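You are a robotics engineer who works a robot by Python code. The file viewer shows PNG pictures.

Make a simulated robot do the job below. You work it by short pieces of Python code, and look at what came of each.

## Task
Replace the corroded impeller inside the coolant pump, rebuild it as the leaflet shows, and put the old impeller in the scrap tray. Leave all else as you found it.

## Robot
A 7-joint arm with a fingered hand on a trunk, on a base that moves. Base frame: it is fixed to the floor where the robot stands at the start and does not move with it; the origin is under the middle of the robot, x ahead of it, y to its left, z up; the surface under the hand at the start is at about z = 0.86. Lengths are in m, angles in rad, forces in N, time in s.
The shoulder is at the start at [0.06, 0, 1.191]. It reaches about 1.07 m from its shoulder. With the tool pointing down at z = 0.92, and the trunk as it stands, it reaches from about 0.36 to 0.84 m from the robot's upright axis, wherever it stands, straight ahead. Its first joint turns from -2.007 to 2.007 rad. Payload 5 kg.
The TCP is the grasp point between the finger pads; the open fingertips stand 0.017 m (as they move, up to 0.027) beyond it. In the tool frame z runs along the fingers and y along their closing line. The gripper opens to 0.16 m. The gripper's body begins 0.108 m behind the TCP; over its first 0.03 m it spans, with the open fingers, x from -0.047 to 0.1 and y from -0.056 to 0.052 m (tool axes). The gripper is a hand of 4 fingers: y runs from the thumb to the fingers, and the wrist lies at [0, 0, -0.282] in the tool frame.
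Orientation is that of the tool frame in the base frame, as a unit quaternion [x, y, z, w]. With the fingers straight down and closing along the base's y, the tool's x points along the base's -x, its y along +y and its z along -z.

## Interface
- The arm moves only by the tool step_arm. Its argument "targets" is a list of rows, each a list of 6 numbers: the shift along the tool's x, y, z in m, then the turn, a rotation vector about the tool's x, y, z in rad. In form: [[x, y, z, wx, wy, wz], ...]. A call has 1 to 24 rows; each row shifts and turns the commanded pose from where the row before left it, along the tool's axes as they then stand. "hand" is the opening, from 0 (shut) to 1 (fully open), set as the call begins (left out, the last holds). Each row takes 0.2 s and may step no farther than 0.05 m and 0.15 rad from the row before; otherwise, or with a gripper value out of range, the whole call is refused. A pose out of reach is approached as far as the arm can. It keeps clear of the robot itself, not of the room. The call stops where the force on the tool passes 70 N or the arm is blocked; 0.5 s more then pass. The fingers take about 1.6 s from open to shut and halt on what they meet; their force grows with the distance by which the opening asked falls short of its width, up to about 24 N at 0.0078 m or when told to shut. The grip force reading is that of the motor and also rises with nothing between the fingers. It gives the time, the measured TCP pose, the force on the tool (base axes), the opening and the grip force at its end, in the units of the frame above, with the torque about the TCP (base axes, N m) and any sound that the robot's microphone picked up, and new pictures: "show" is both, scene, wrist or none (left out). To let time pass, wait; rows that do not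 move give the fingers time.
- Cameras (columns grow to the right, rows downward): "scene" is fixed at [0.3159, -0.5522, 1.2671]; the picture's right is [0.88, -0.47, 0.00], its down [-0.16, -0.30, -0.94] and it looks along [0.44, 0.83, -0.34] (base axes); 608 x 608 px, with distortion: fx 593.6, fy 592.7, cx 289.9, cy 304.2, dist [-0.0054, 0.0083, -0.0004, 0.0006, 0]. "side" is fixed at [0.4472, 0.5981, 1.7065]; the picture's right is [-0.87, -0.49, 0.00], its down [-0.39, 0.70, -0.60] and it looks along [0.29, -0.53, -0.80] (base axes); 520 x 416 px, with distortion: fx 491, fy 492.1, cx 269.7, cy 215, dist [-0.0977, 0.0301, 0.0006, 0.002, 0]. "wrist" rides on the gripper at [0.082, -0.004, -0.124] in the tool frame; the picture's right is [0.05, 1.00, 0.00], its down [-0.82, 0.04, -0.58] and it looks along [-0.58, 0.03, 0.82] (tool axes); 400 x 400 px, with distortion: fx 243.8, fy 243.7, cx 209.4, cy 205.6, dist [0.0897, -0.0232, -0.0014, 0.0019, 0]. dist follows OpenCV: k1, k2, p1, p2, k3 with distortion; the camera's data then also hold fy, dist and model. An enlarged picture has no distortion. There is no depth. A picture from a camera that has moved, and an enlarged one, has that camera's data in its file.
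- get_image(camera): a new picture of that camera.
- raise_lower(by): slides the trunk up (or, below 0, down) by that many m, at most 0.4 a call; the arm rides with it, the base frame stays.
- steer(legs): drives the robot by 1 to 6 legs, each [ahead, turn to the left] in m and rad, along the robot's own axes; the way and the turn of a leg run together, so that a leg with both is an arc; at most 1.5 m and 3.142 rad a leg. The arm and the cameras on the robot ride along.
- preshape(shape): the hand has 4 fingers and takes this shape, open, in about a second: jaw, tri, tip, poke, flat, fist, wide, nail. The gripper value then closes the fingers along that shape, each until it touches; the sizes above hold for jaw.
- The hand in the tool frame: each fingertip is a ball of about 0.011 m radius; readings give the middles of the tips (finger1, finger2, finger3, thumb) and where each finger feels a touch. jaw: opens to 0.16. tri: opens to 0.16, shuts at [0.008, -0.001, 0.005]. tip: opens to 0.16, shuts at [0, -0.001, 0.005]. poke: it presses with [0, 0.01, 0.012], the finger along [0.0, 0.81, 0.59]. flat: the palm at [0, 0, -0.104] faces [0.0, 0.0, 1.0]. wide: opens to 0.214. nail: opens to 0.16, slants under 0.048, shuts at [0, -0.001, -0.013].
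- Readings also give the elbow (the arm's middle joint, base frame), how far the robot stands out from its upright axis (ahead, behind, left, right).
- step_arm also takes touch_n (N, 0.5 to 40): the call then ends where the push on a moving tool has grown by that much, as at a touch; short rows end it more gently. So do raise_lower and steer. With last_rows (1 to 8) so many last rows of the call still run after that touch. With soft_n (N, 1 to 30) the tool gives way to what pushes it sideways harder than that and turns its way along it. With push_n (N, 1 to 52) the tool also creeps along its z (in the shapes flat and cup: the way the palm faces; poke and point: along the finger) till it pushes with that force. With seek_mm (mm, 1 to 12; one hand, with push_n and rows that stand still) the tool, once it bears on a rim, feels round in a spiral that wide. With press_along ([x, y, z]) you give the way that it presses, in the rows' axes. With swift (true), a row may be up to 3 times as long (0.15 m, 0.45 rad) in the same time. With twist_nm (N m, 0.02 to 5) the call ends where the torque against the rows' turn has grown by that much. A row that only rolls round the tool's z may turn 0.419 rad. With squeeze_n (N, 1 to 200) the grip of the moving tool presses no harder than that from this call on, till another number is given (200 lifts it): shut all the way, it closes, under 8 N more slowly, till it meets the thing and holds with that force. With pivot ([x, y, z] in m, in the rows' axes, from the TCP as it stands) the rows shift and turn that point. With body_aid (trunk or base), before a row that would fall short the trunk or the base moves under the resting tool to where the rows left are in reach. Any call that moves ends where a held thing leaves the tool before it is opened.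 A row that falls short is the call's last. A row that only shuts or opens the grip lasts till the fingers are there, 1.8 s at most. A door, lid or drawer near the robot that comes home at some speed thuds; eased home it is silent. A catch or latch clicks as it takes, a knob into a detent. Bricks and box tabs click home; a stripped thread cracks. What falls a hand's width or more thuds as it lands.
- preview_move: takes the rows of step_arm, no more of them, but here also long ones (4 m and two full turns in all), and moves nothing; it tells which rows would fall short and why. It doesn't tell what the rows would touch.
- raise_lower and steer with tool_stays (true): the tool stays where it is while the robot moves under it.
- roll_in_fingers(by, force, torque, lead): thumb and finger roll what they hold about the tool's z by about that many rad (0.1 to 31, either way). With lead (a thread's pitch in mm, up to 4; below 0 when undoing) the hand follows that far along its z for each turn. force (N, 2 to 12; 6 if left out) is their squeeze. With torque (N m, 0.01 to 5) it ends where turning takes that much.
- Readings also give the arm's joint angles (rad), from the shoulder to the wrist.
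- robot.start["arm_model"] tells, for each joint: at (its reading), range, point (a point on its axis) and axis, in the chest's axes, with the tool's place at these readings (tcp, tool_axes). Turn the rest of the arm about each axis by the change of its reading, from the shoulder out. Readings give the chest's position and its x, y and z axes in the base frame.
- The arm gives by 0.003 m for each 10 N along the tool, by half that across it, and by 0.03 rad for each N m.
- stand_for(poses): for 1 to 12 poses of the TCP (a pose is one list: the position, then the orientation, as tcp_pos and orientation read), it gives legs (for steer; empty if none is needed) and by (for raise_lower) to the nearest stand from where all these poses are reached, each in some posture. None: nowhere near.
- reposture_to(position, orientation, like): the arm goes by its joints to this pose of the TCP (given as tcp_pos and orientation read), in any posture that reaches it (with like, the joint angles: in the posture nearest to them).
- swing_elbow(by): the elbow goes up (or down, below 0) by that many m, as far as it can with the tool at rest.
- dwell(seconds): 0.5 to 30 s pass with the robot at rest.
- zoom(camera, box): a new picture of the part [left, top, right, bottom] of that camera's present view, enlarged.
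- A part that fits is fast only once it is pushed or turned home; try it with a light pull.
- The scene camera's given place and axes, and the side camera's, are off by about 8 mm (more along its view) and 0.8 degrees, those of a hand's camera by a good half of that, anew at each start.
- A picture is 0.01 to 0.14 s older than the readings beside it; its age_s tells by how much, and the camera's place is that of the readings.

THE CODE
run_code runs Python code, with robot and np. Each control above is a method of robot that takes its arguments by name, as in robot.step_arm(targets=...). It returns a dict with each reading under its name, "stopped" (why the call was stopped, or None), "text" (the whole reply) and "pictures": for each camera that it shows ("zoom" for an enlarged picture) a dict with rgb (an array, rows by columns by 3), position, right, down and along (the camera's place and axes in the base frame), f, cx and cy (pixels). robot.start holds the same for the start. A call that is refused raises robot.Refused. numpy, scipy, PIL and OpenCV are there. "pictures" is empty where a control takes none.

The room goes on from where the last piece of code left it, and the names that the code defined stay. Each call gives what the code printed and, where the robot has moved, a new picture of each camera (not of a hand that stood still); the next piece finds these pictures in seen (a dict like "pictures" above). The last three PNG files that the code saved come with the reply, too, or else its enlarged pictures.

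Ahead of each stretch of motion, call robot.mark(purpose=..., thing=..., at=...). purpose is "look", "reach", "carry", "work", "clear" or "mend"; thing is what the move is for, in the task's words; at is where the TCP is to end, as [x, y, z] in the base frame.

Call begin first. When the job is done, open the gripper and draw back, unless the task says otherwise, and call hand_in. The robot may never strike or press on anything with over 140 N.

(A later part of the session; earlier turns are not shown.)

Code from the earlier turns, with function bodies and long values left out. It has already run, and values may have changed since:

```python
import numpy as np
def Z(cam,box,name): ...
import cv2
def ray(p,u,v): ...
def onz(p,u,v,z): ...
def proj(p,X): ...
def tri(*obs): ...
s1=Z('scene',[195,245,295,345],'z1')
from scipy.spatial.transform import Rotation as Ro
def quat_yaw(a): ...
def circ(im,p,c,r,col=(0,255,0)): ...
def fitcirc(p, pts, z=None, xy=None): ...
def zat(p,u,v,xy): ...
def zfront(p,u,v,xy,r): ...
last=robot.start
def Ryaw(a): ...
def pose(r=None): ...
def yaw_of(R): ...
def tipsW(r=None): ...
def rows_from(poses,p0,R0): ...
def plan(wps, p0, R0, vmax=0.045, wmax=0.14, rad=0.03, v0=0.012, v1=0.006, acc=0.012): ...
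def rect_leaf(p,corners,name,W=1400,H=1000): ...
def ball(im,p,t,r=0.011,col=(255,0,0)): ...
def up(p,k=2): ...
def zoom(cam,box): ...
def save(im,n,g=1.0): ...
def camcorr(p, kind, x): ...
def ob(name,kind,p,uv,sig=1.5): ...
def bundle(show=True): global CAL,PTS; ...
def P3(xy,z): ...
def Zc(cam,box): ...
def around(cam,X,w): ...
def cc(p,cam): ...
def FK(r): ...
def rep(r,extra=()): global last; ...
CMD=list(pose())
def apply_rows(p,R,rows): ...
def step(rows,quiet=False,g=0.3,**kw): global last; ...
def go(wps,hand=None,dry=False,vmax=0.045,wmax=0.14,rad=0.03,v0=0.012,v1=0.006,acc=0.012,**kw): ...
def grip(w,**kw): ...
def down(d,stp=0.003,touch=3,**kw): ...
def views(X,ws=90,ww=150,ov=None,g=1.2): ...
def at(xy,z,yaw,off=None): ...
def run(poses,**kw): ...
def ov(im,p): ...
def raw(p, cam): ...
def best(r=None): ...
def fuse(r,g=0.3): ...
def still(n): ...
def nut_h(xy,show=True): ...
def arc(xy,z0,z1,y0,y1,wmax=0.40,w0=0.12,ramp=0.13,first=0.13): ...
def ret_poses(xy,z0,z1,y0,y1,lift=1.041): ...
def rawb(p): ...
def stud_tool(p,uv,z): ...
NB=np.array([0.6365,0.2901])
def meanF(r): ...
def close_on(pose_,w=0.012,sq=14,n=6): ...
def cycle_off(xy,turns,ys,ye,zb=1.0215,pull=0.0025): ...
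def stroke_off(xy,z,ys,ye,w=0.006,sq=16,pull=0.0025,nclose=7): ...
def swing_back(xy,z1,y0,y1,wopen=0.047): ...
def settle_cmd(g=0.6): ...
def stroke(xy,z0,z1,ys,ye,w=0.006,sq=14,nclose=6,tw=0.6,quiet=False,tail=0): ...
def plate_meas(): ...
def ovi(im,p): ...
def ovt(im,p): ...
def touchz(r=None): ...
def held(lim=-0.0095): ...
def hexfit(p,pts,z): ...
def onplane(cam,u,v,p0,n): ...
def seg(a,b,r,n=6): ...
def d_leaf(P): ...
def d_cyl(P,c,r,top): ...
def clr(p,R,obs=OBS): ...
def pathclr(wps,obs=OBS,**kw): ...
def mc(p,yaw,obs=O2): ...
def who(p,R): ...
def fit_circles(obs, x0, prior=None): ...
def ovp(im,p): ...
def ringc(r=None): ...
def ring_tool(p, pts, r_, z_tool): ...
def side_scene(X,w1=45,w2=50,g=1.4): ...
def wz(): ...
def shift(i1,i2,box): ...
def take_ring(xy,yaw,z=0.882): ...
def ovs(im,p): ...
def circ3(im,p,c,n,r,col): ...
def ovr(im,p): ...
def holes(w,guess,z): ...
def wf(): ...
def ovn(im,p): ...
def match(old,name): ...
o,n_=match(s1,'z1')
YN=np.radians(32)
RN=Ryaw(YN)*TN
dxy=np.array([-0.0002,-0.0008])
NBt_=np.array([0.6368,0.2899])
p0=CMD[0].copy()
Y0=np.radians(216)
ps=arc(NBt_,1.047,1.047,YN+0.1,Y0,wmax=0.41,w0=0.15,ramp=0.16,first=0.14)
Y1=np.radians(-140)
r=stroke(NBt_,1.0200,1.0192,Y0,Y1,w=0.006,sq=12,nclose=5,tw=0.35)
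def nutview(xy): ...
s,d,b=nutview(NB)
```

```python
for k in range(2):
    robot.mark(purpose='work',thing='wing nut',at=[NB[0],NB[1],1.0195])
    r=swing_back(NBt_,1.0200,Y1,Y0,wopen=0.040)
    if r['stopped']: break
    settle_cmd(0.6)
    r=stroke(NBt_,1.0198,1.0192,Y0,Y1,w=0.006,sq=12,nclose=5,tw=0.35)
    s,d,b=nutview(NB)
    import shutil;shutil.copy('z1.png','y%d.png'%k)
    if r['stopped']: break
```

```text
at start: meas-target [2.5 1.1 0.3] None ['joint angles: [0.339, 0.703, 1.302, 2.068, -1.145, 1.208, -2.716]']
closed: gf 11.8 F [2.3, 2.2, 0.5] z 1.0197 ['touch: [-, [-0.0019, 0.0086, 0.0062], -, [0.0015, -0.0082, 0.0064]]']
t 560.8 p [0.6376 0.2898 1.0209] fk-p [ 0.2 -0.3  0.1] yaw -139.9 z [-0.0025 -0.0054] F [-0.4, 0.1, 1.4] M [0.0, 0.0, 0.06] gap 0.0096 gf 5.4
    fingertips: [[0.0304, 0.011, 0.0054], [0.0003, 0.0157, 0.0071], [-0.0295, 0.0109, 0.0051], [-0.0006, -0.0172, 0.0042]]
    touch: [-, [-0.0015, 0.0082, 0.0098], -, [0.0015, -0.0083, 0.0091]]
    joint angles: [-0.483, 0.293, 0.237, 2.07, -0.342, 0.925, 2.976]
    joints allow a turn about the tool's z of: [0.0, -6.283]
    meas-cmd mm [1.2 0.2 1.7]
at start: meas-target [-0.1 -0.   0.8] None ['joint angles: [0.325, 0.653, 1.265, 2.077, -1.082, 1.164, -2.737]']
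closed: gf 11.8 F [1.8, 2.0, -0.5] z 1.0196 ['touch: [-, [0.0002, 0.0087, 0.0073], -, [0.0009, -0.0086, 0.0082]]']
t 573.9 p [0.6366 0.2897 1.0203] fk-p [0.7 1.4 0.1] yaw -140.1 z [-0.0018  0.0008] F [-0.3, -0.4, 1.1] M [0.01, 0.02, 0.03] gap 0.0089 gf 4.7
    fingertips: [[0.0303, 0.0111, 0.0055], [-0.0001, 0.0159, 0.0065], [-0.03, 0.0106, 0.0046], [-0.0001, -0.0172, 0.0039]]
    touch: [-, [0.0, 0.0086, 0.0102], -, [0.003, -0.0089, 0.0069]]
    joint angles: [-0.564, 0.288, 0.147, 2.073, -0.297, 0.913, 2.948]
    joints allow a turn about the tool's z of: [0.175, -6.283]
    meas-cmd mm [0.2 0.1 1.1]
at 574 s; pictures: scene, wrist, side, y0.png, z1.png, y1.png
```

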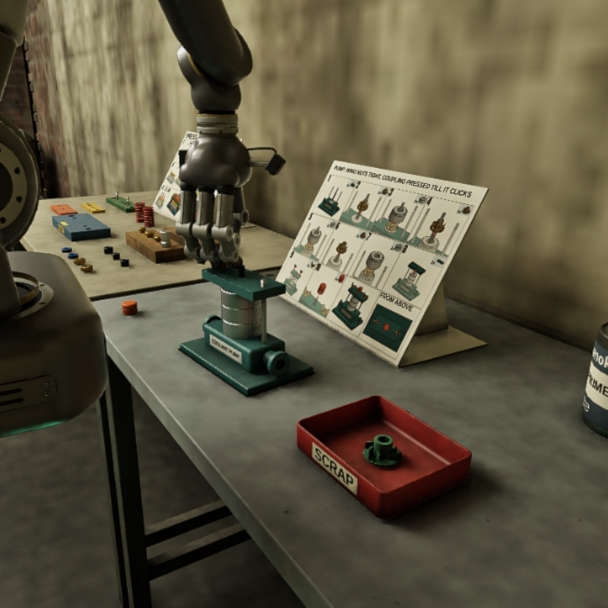

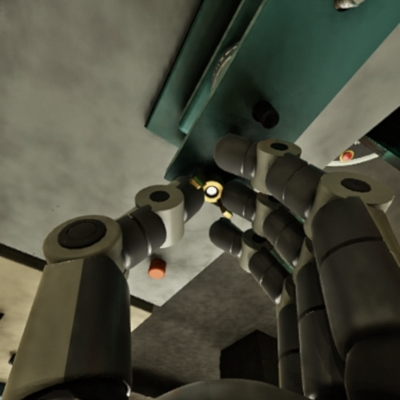

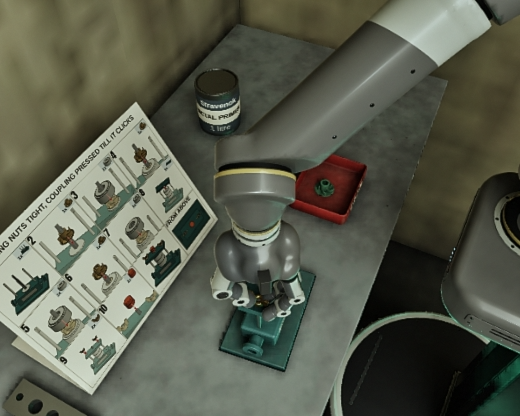

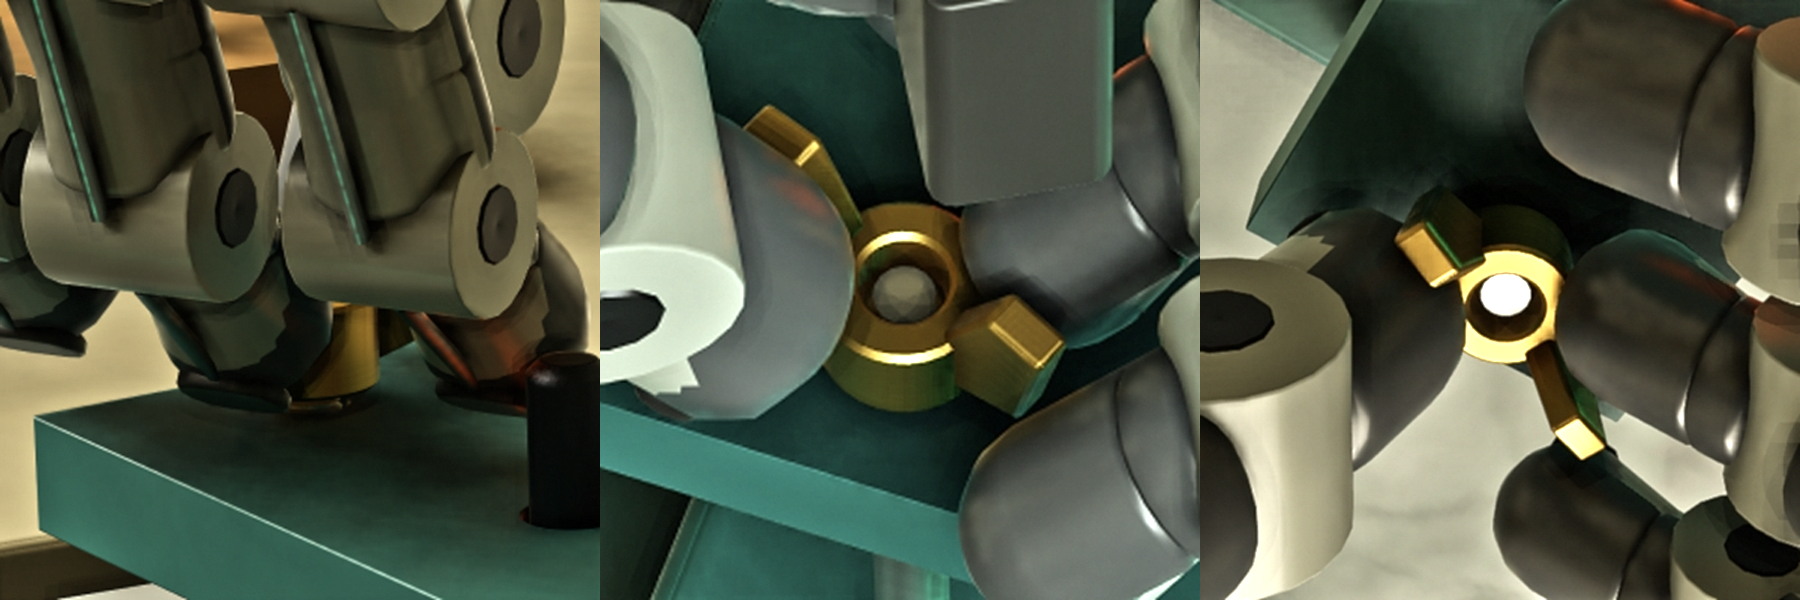

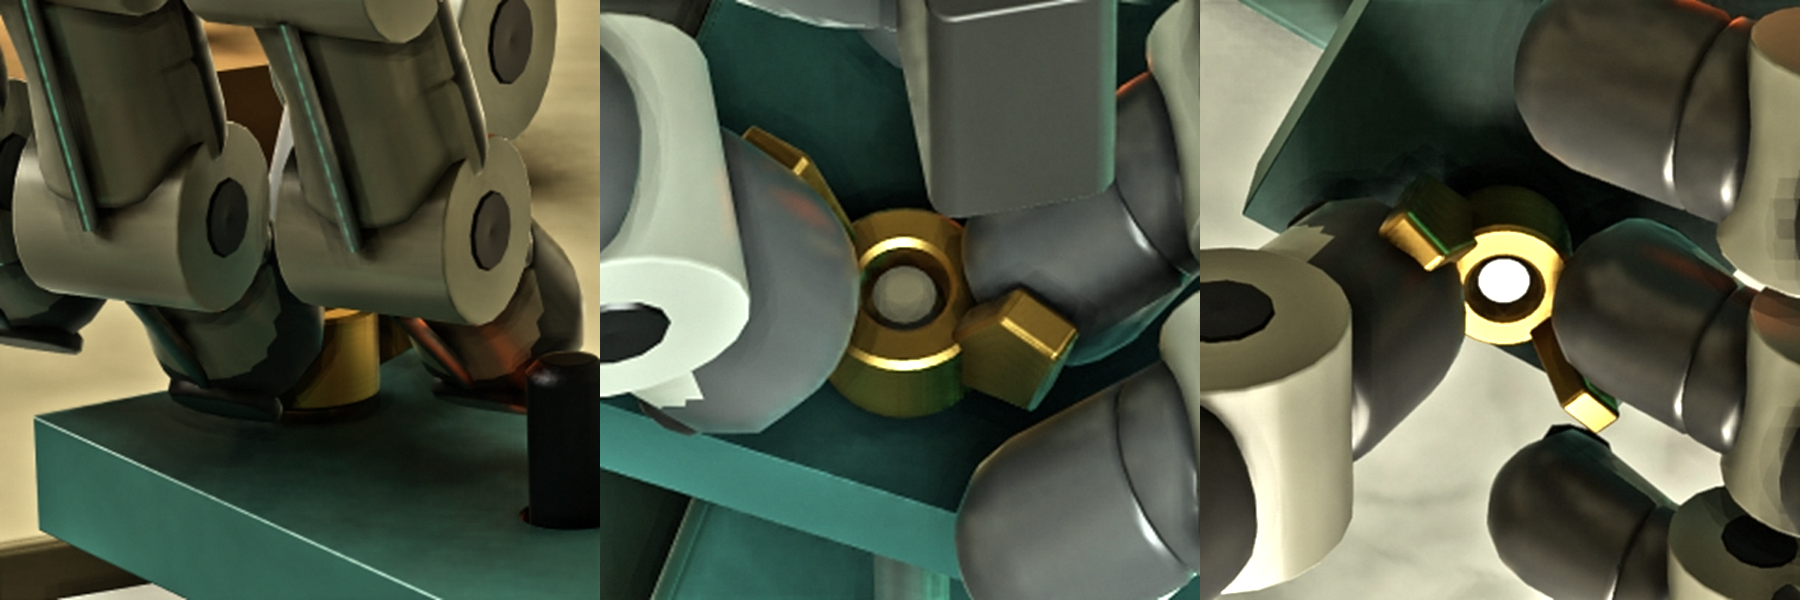

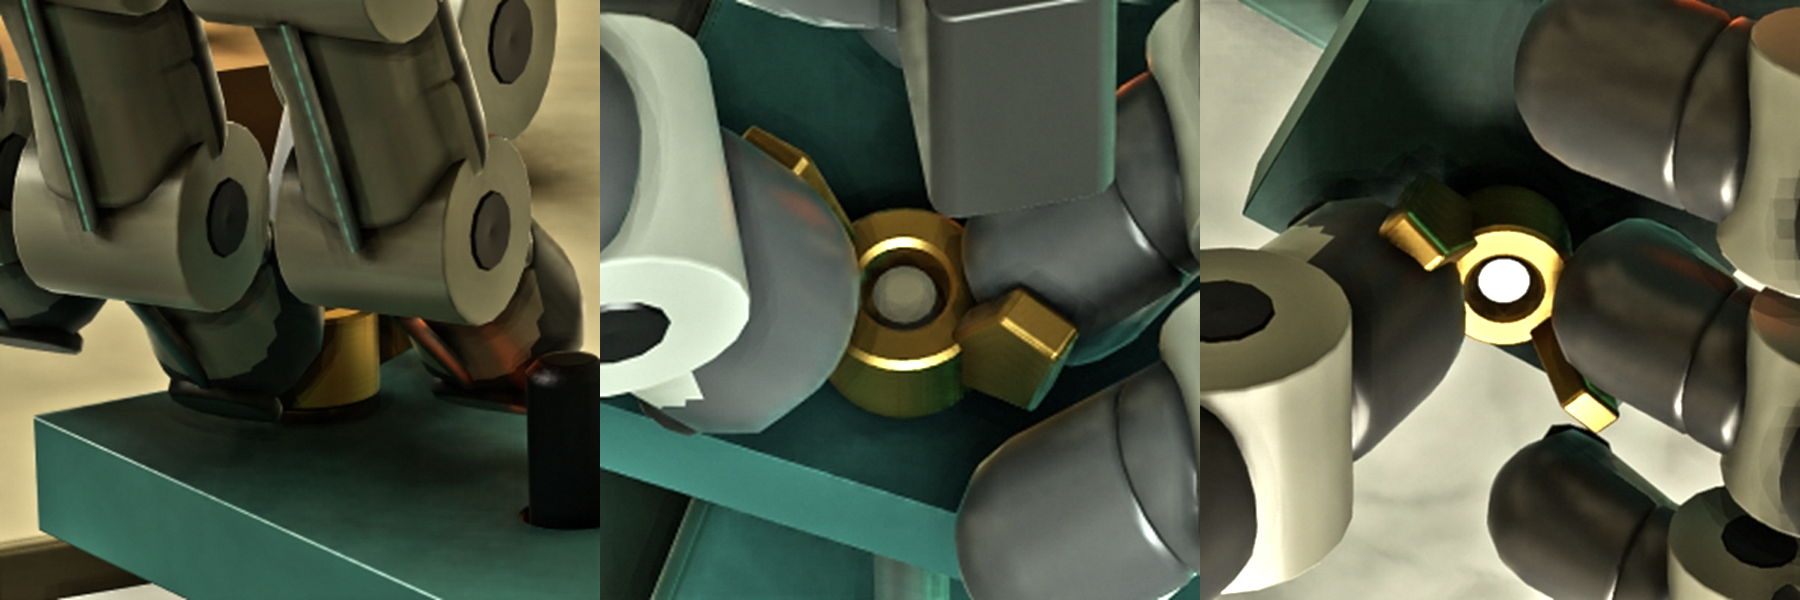

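```python
robot.mark(purpose='work',thing='wing nut',at=[NB[0],NB[1],1.0195])
Y0=np.radians(222)
r=swing_back(NBt_,1.0200,Y1,Y0,wopen=0.040)
settle_cmd(0.6)
Y1=np.radians(-143)
r=stroke(NBt_,1.0195,1.0188,Y0,Y1,w=0.006,sq=14,nclose=5,tw=0.3)
s,d,b=nutview(NB)
```

```text
at start: meas-target [0.2 2.8 1.5] None ['joint angles: [0.297, 0.614, 1.223, 2.073, -1.028, 1.133, -2.866]']
closed: gf 13.8 F [1.8, 2.8, 0.9] z 1.0197 ['touch: [-, [-0.001, 0.0089, 0.0081], -, [0.0039, -0.0082, 0.0058]]']
t 586.6 p [0.6369 0.2892 1.0196] fk-p [-0.6 -0.6  1. ] yaw -143.0 z [0.0027 0.0009] F [-0.6, 4.7, 2.5] M [0.01, -0.02, 0.03] gap 0.0089 gf 5.2
    fingertips: [[0.0306, 0.0126, 0.0061], [-0.0004, 0.0148, 0.0058], [-0.0302, 0.0114, 0.0048], [0.0002, -0.0167, 0.0038]]
    touch: [-, [-0.0009, 0.0077, 0.0115], -, [0.0039, -0.0084, 0.0066]]
    joint angles: [-0.632, 0.283, 0.07, 2.077, -0.267, 0.909, 2.974]
    joints allow a turn about the tool's z of: [0.0, -6.283]
    meas-cmd mm [ 0.5 -0.4  0.8]
at 587 s; pictures: scene, wrist, side, z1.png
```

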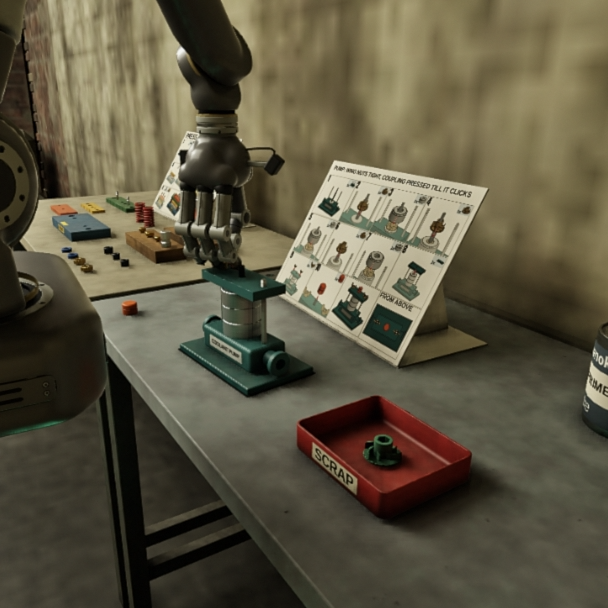

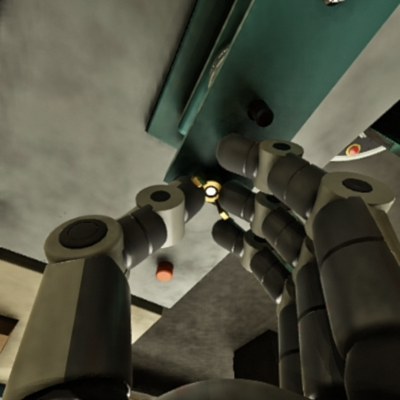

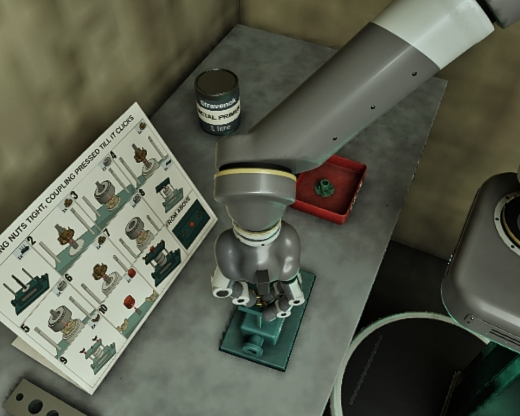

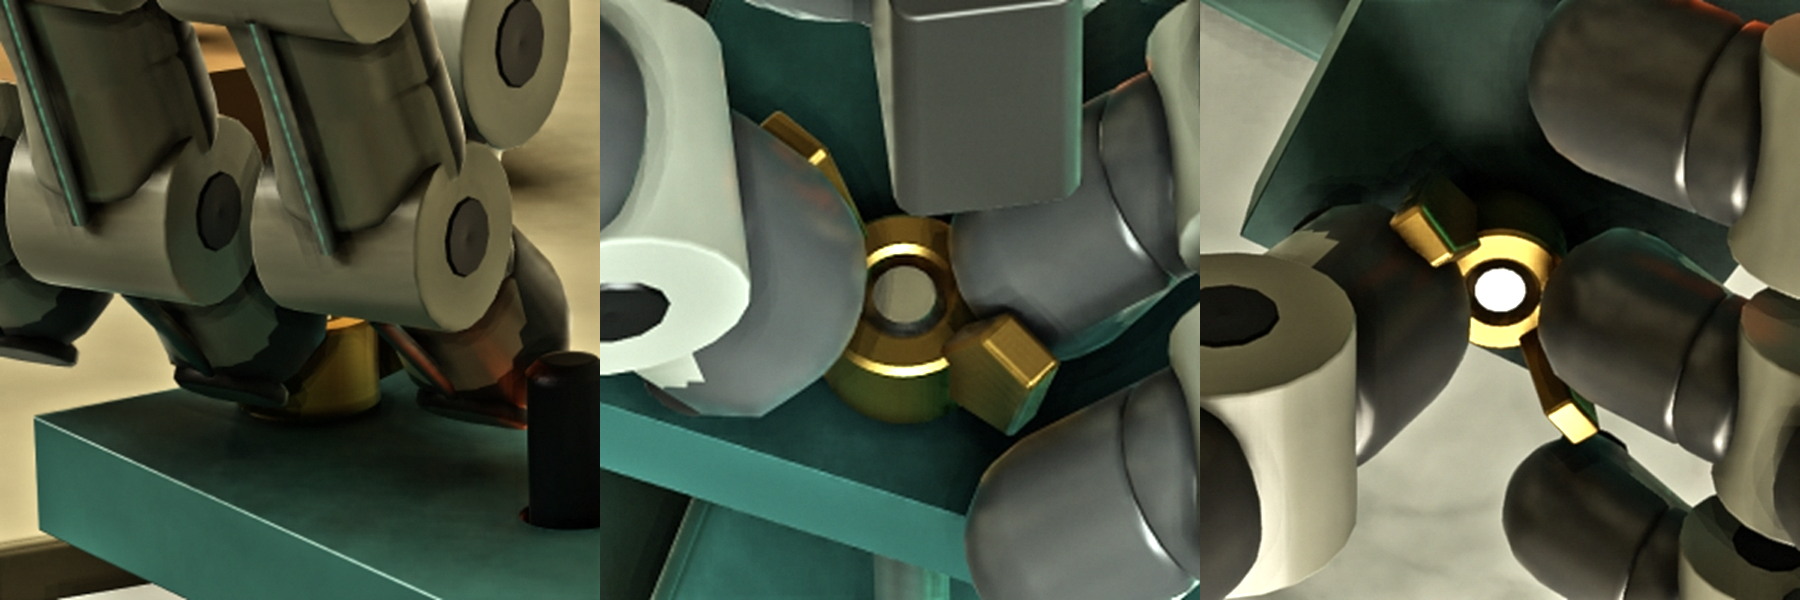

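```python
robot.mark(purpose='work',thing='wing nut',at=[NB[0],NB[1],1.019])
Y0=np.radians(40)
r=swing_back(NBt_,1.0195,Y1,Y0,wopen=0.040)
settle_cmd(0.6)
r=step(rows_from([at(NBt_,1.0192,Y0)],*CMD)+still(5),hand=0.005/0.16,squeeze_n=200,g=0)
ps=[at(NBt_,1.019,Y0-0.12*k) for k in range(1,23)]
r=run(ps,twist_nm=0.35,g=0)
s,d,b=nutview(NB)
```

```text
at start: meas-target [-0.3 -3.  -0.3] None ['joint angles: [-0.239, 0.325, 0.515, 2.075, -0.471, 0.93, -0.054]']
t 593.9 p [0.6383 0.2889 1.0218] fk-p [ 0.3 -0.3  0.2] yaw 40.1 z [-0.0017 -0.0036] F [0.1, -1.3, 5.9] M [-0.07, 0.03, 0.06] gap 0.0075 gf 12.4
    mean force: [-0.37, -1.52, 2.74]
    fingertips: [[0.03, 0.0089, 0.0044], [0.0001, 0.0129, 0.0062], [-0.0307, 0.0089, 0.0035], [0.0003, -0.0084, 0.0006]]
    touch: [-, [-0.0002, 0.0048, 0.0113], -, [0.0015, -0.0079, 0.0129]]
    joint angles: [-0.243, 0.325, 0.515, 2.068, -0.473, 0.937, -0.056]
    joints allow a turn about the tool's z of: [3.316, -3.316]
    meas-cmd mm [ 1.1 -1.3  2.6]
t 598.7 p [0.6362 0.289  1.0237] fk-p [-0.4  0.2  0. ] yaw -111.0 z [0.0004 0.002 ] F [-5.1, -2.1, 11.3] M [0.07, -0.03, 0.11] gap 0.0045 gf 0.5
    fingertips: [[0.0303, 0.0128, 0.0058], [0.0001, 0.0123, 0.0065], [-0.0297, 0.0131, 0.0062], [0.0, -0.0089, 0.0012]]
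    touch: [-, [-0.0033, 0.0075, 0.0108], -, [0.0019, -0.0094, 0.0125]]
    joint angles: [-0.627, 0.281, 0.075, 2.075, -0.267, 0.915, 2.412]
    joints allow a turn about the tool's z of: [0.698, -5.934]
    meas-cmd mm [-0.4 -0.4  4.7]
at 599 s; pictures: scene, wrist, side, z1.png
```

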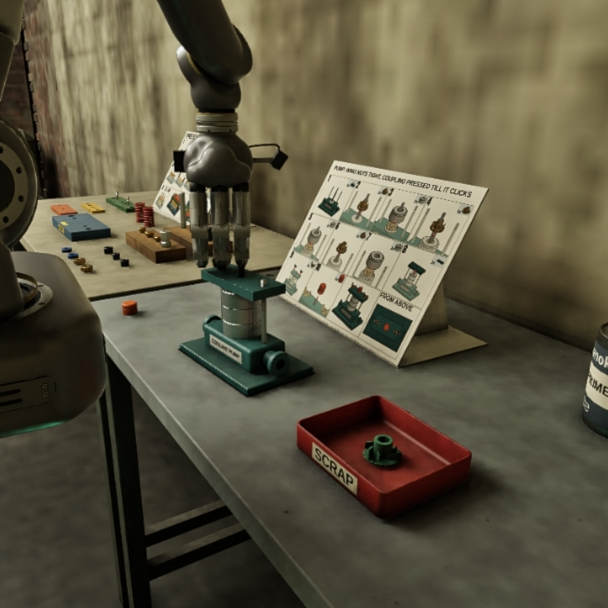

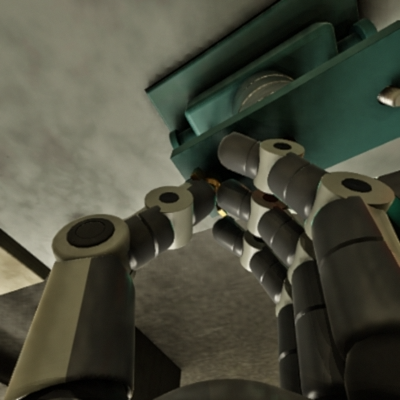

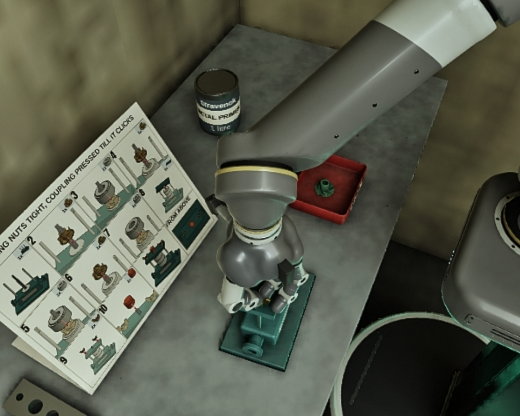

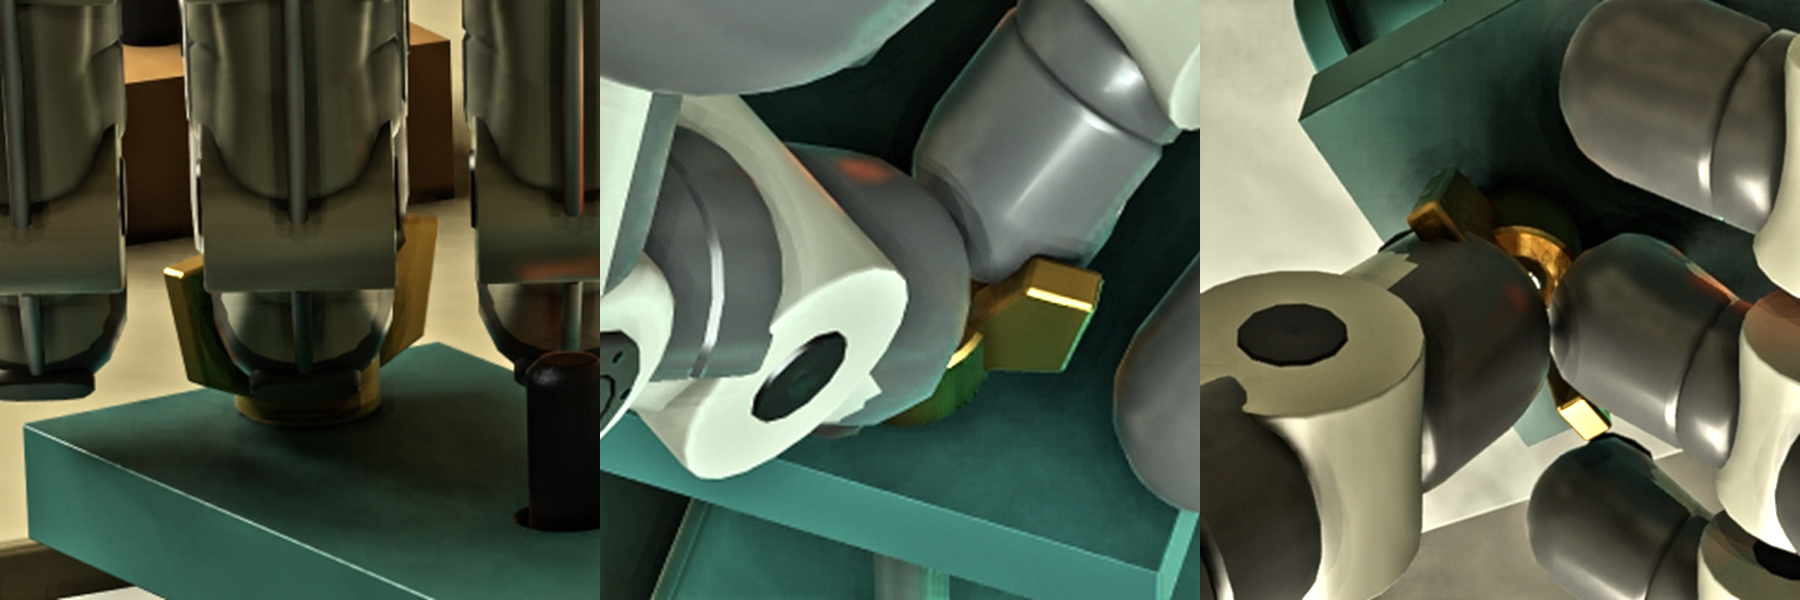

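```python
o,n2=match(s1,'z1')
save(np.hstack([np.dstack([n_[...,1],n2[...,1],n2[...,1]]),np.dstack([o[...,1],n2[...,1],n2[...,1]])]),'z2',2.0)
print(last['text'])
```

```text
clock: 598.7
tcp_pos: [0.6362, 0.289, 1.0237]
orientation: [0.983, -0.182, 0.0, -0.001]
ft_force: [-5.1, -2.1, 11.3]
moment: [0.07, -0.03, 0.11]
finger_gap: 0.0045
finger_force: 0.5
shape: jaw
fingertips: [[0.0303, 0.0128, 0.0058], [0.0001, 0.0123, 0.0065], [-0.0297, 0.0131, 0.0062], [0.0, -0.0089, 0.0012]]
touch: [-, [-0.0033, 0.0075, 0.0108], -, [0.0019, -0.0094, 0.0125]]
joint angles: [-0.627, 0.281, 0.075, 2.075, -0.267, 0.915, 2.412]
elbow: [0.4066, 0.0864, 1.5535]
joints allow a turn about the tool's z of: [0.698, -5.934]
trunk travel left (down, up): [-0.802, 0.188]
robot x, y, heading: [0.2268, 0.0037, 0.0]
stands out: [0.511, 0.302, 0.36, 0.345]
chest position: [0.2292, -0.0005, 1.1938]
chest axes: [[1.0, 0.0001, 0.0007], [-0.0001, 1.0, 0.0004], [-0.0007, -0.0004, 1.0]]
at 599 s; pictures: z1.png, z2.png
```

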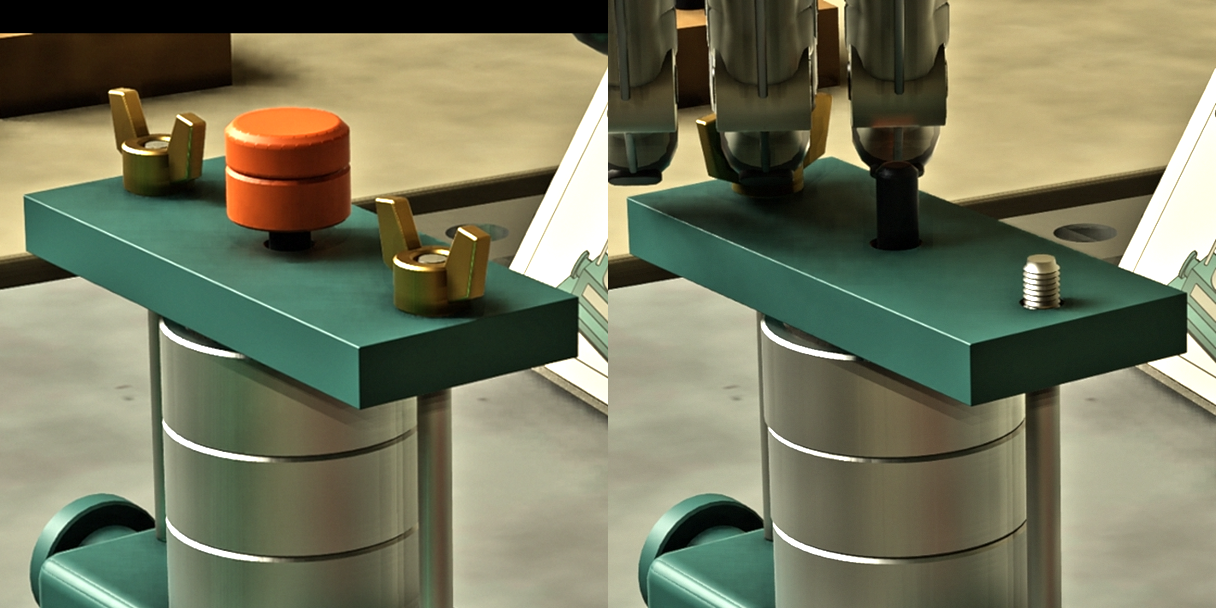

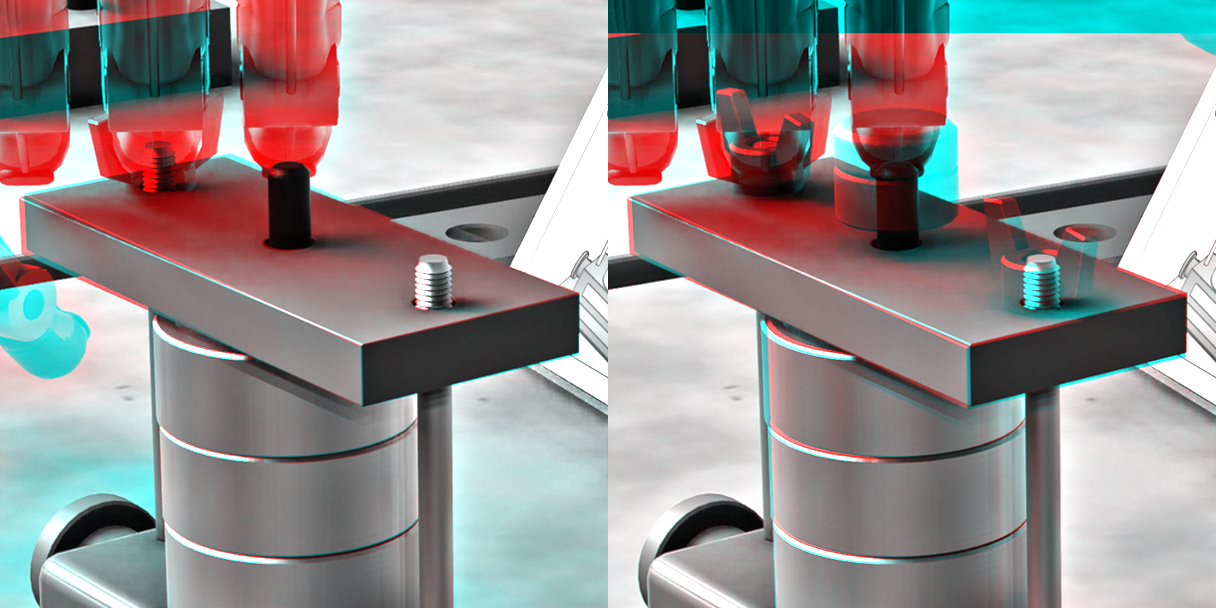

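```python
r=step(still(4),hand=0.0135/0.16,g=0)
s,d,b=nutview(NB)
o,n3_=match(s1,'y0')
save(np.hstack([np.dstack([n_[...,1],n3_[...,1],n3_[...,1]]),np.dstack([o[...,1],n3_[...,1],n3_[...,1]])]),'z2',2.0)
```

```text
t 601.2 p [0.6361 0.2909 1.0231] fk-p [ 2.4 -2.6  0.8] yaw -111.1 z [ 0. -0.] F [-0.4, -0.6, 0.7] M [0.02, 0.0, 0.03] gap 0.0133 gf 0.2
    mean force: [-0.12, -0.47, 0.34]
    fingertips: [[0.0303, 0.0168, 0.0065], [-0.0007, 0.0169, 0.0066], [-0.0298, 0.0174, 0.0056], [0.0001, -0.0192, 0.0046]]
    joint angles: [-0.628, 0.279, 0.073, 2.075, -0.271, 0.916, 2.416]
    joints allow a turn about the tool's z of: [0.698, -5.934]
    meas-cmd mm [-0.5  1.5  4.1]
at 601 s; pictures: scene, wrist, side, z1.png, y0.png, z2.png
```

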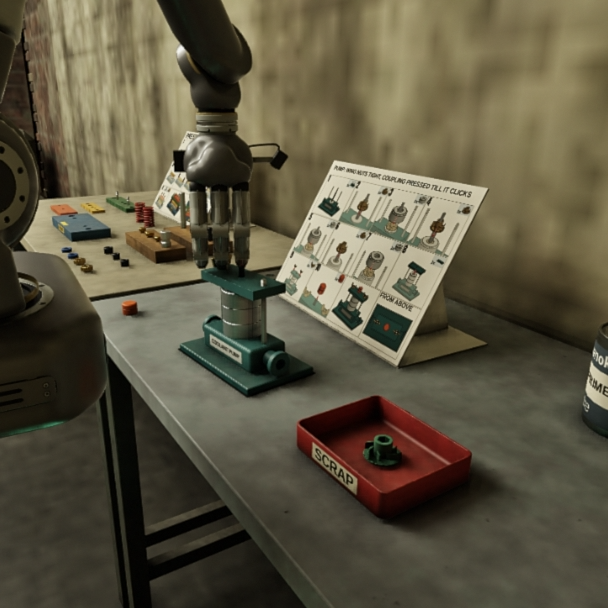

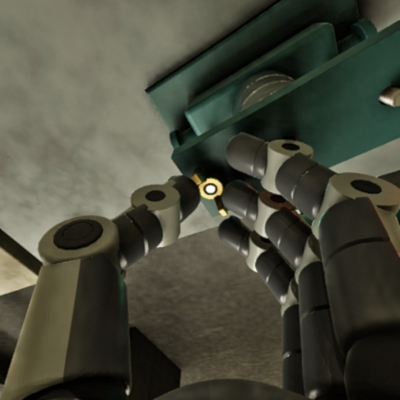

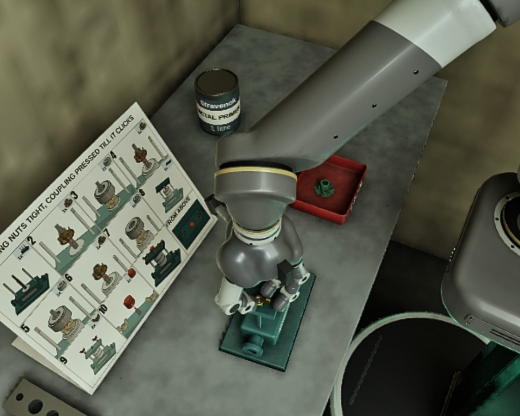

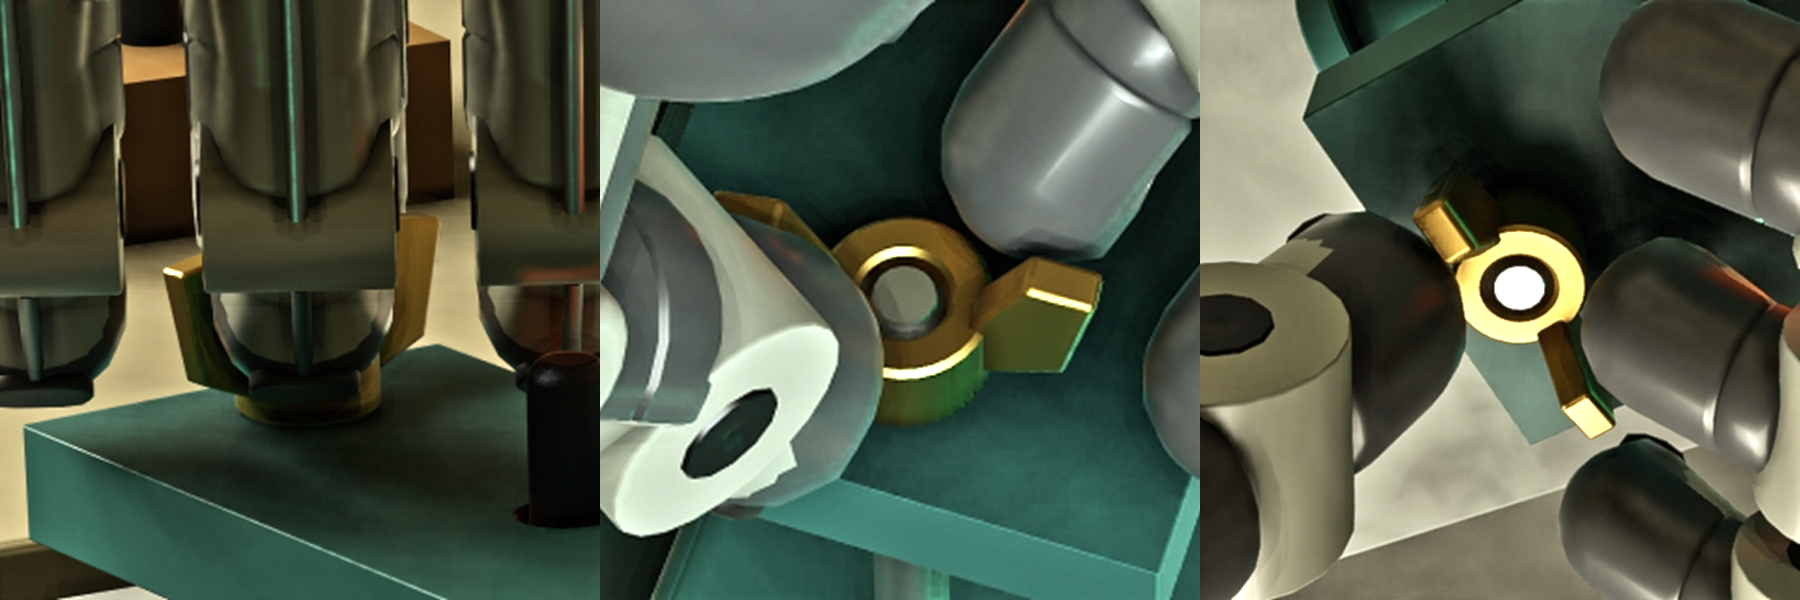

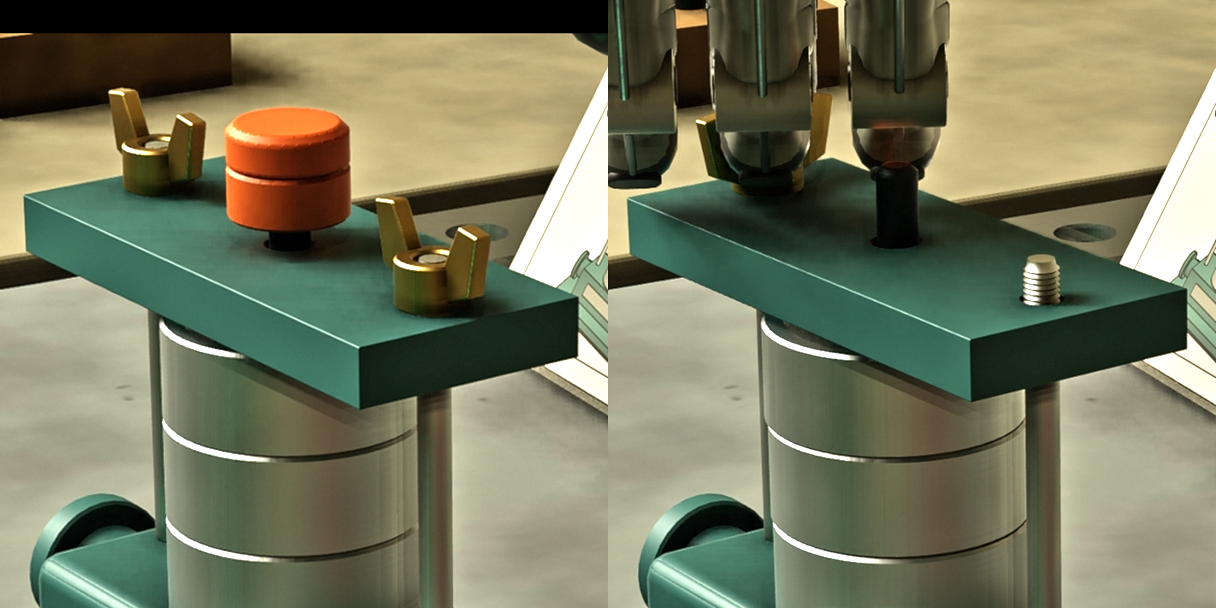

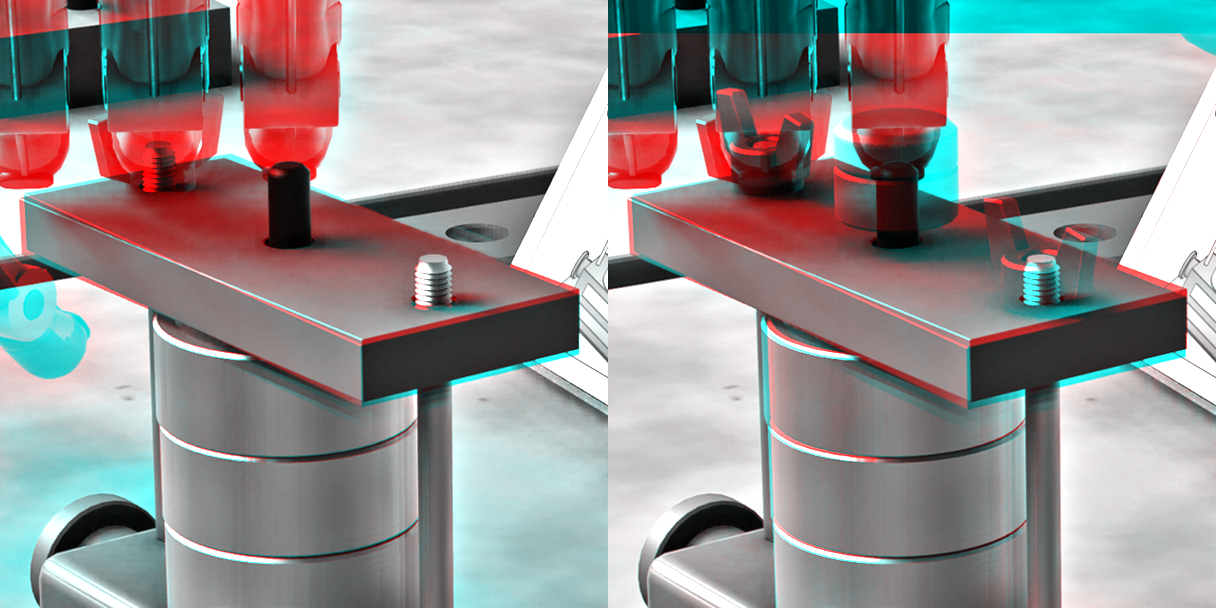

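```python
robot.mark(purpose='mend',thing='wing nut',at=[NB[0],NB[1],1.0205])
CMD[0]=best();yc=yaw_of(CMD[1])
r=run([at(NBt_,1.0215,yc+0.1)]+arc(NBt_,1.0212,1.0205,yc+0.1,np.radians(60),wmax=0.33),twist_nm=0.4,g=0.3)
s,d,b=nutview(NB)
o,n3_=match(s1,'y0')
save(np.hstack([np.dstack([n_[...,1],n3_[...,1],n3_[...,1]]),np.dstack([o[...,1],n3_[...,1],n3_[...,1]])]),'z2',2.0)
```

```text
t 603.4 p [0.638  0.2963 1.0188] fk-p [ 0.7 -0.   0.4] yaw -11.7 z [0.0071 0.0135] F [-0.2, -0.1, 0.0] M [0.0, 0.04, -0.01] gap 0.0137 gf 0.1
    fingertips: [[0.0303, 0.0168, 0.0065], [0.0006, 0.0159, 0.0056], [-0.0298, 0.0174, 0.0056], [-0.0002, -0.0176, 0.003]]
    joint angles: [-0.389, 0.309, 0.354, 2.07, -0.379, 0.901, 0.794]
    joints allow a turn about the tool's z of: [2.443, -4.189]
    stopped in row 9: the torque grew by the amount asked; the commanded pose is now the measured one
    meas-cmd mm [ 0.7  6.5 -2. ]
at 603 s; pictures: scene, wrist, side, z1.png, y0.png, z2.png
```

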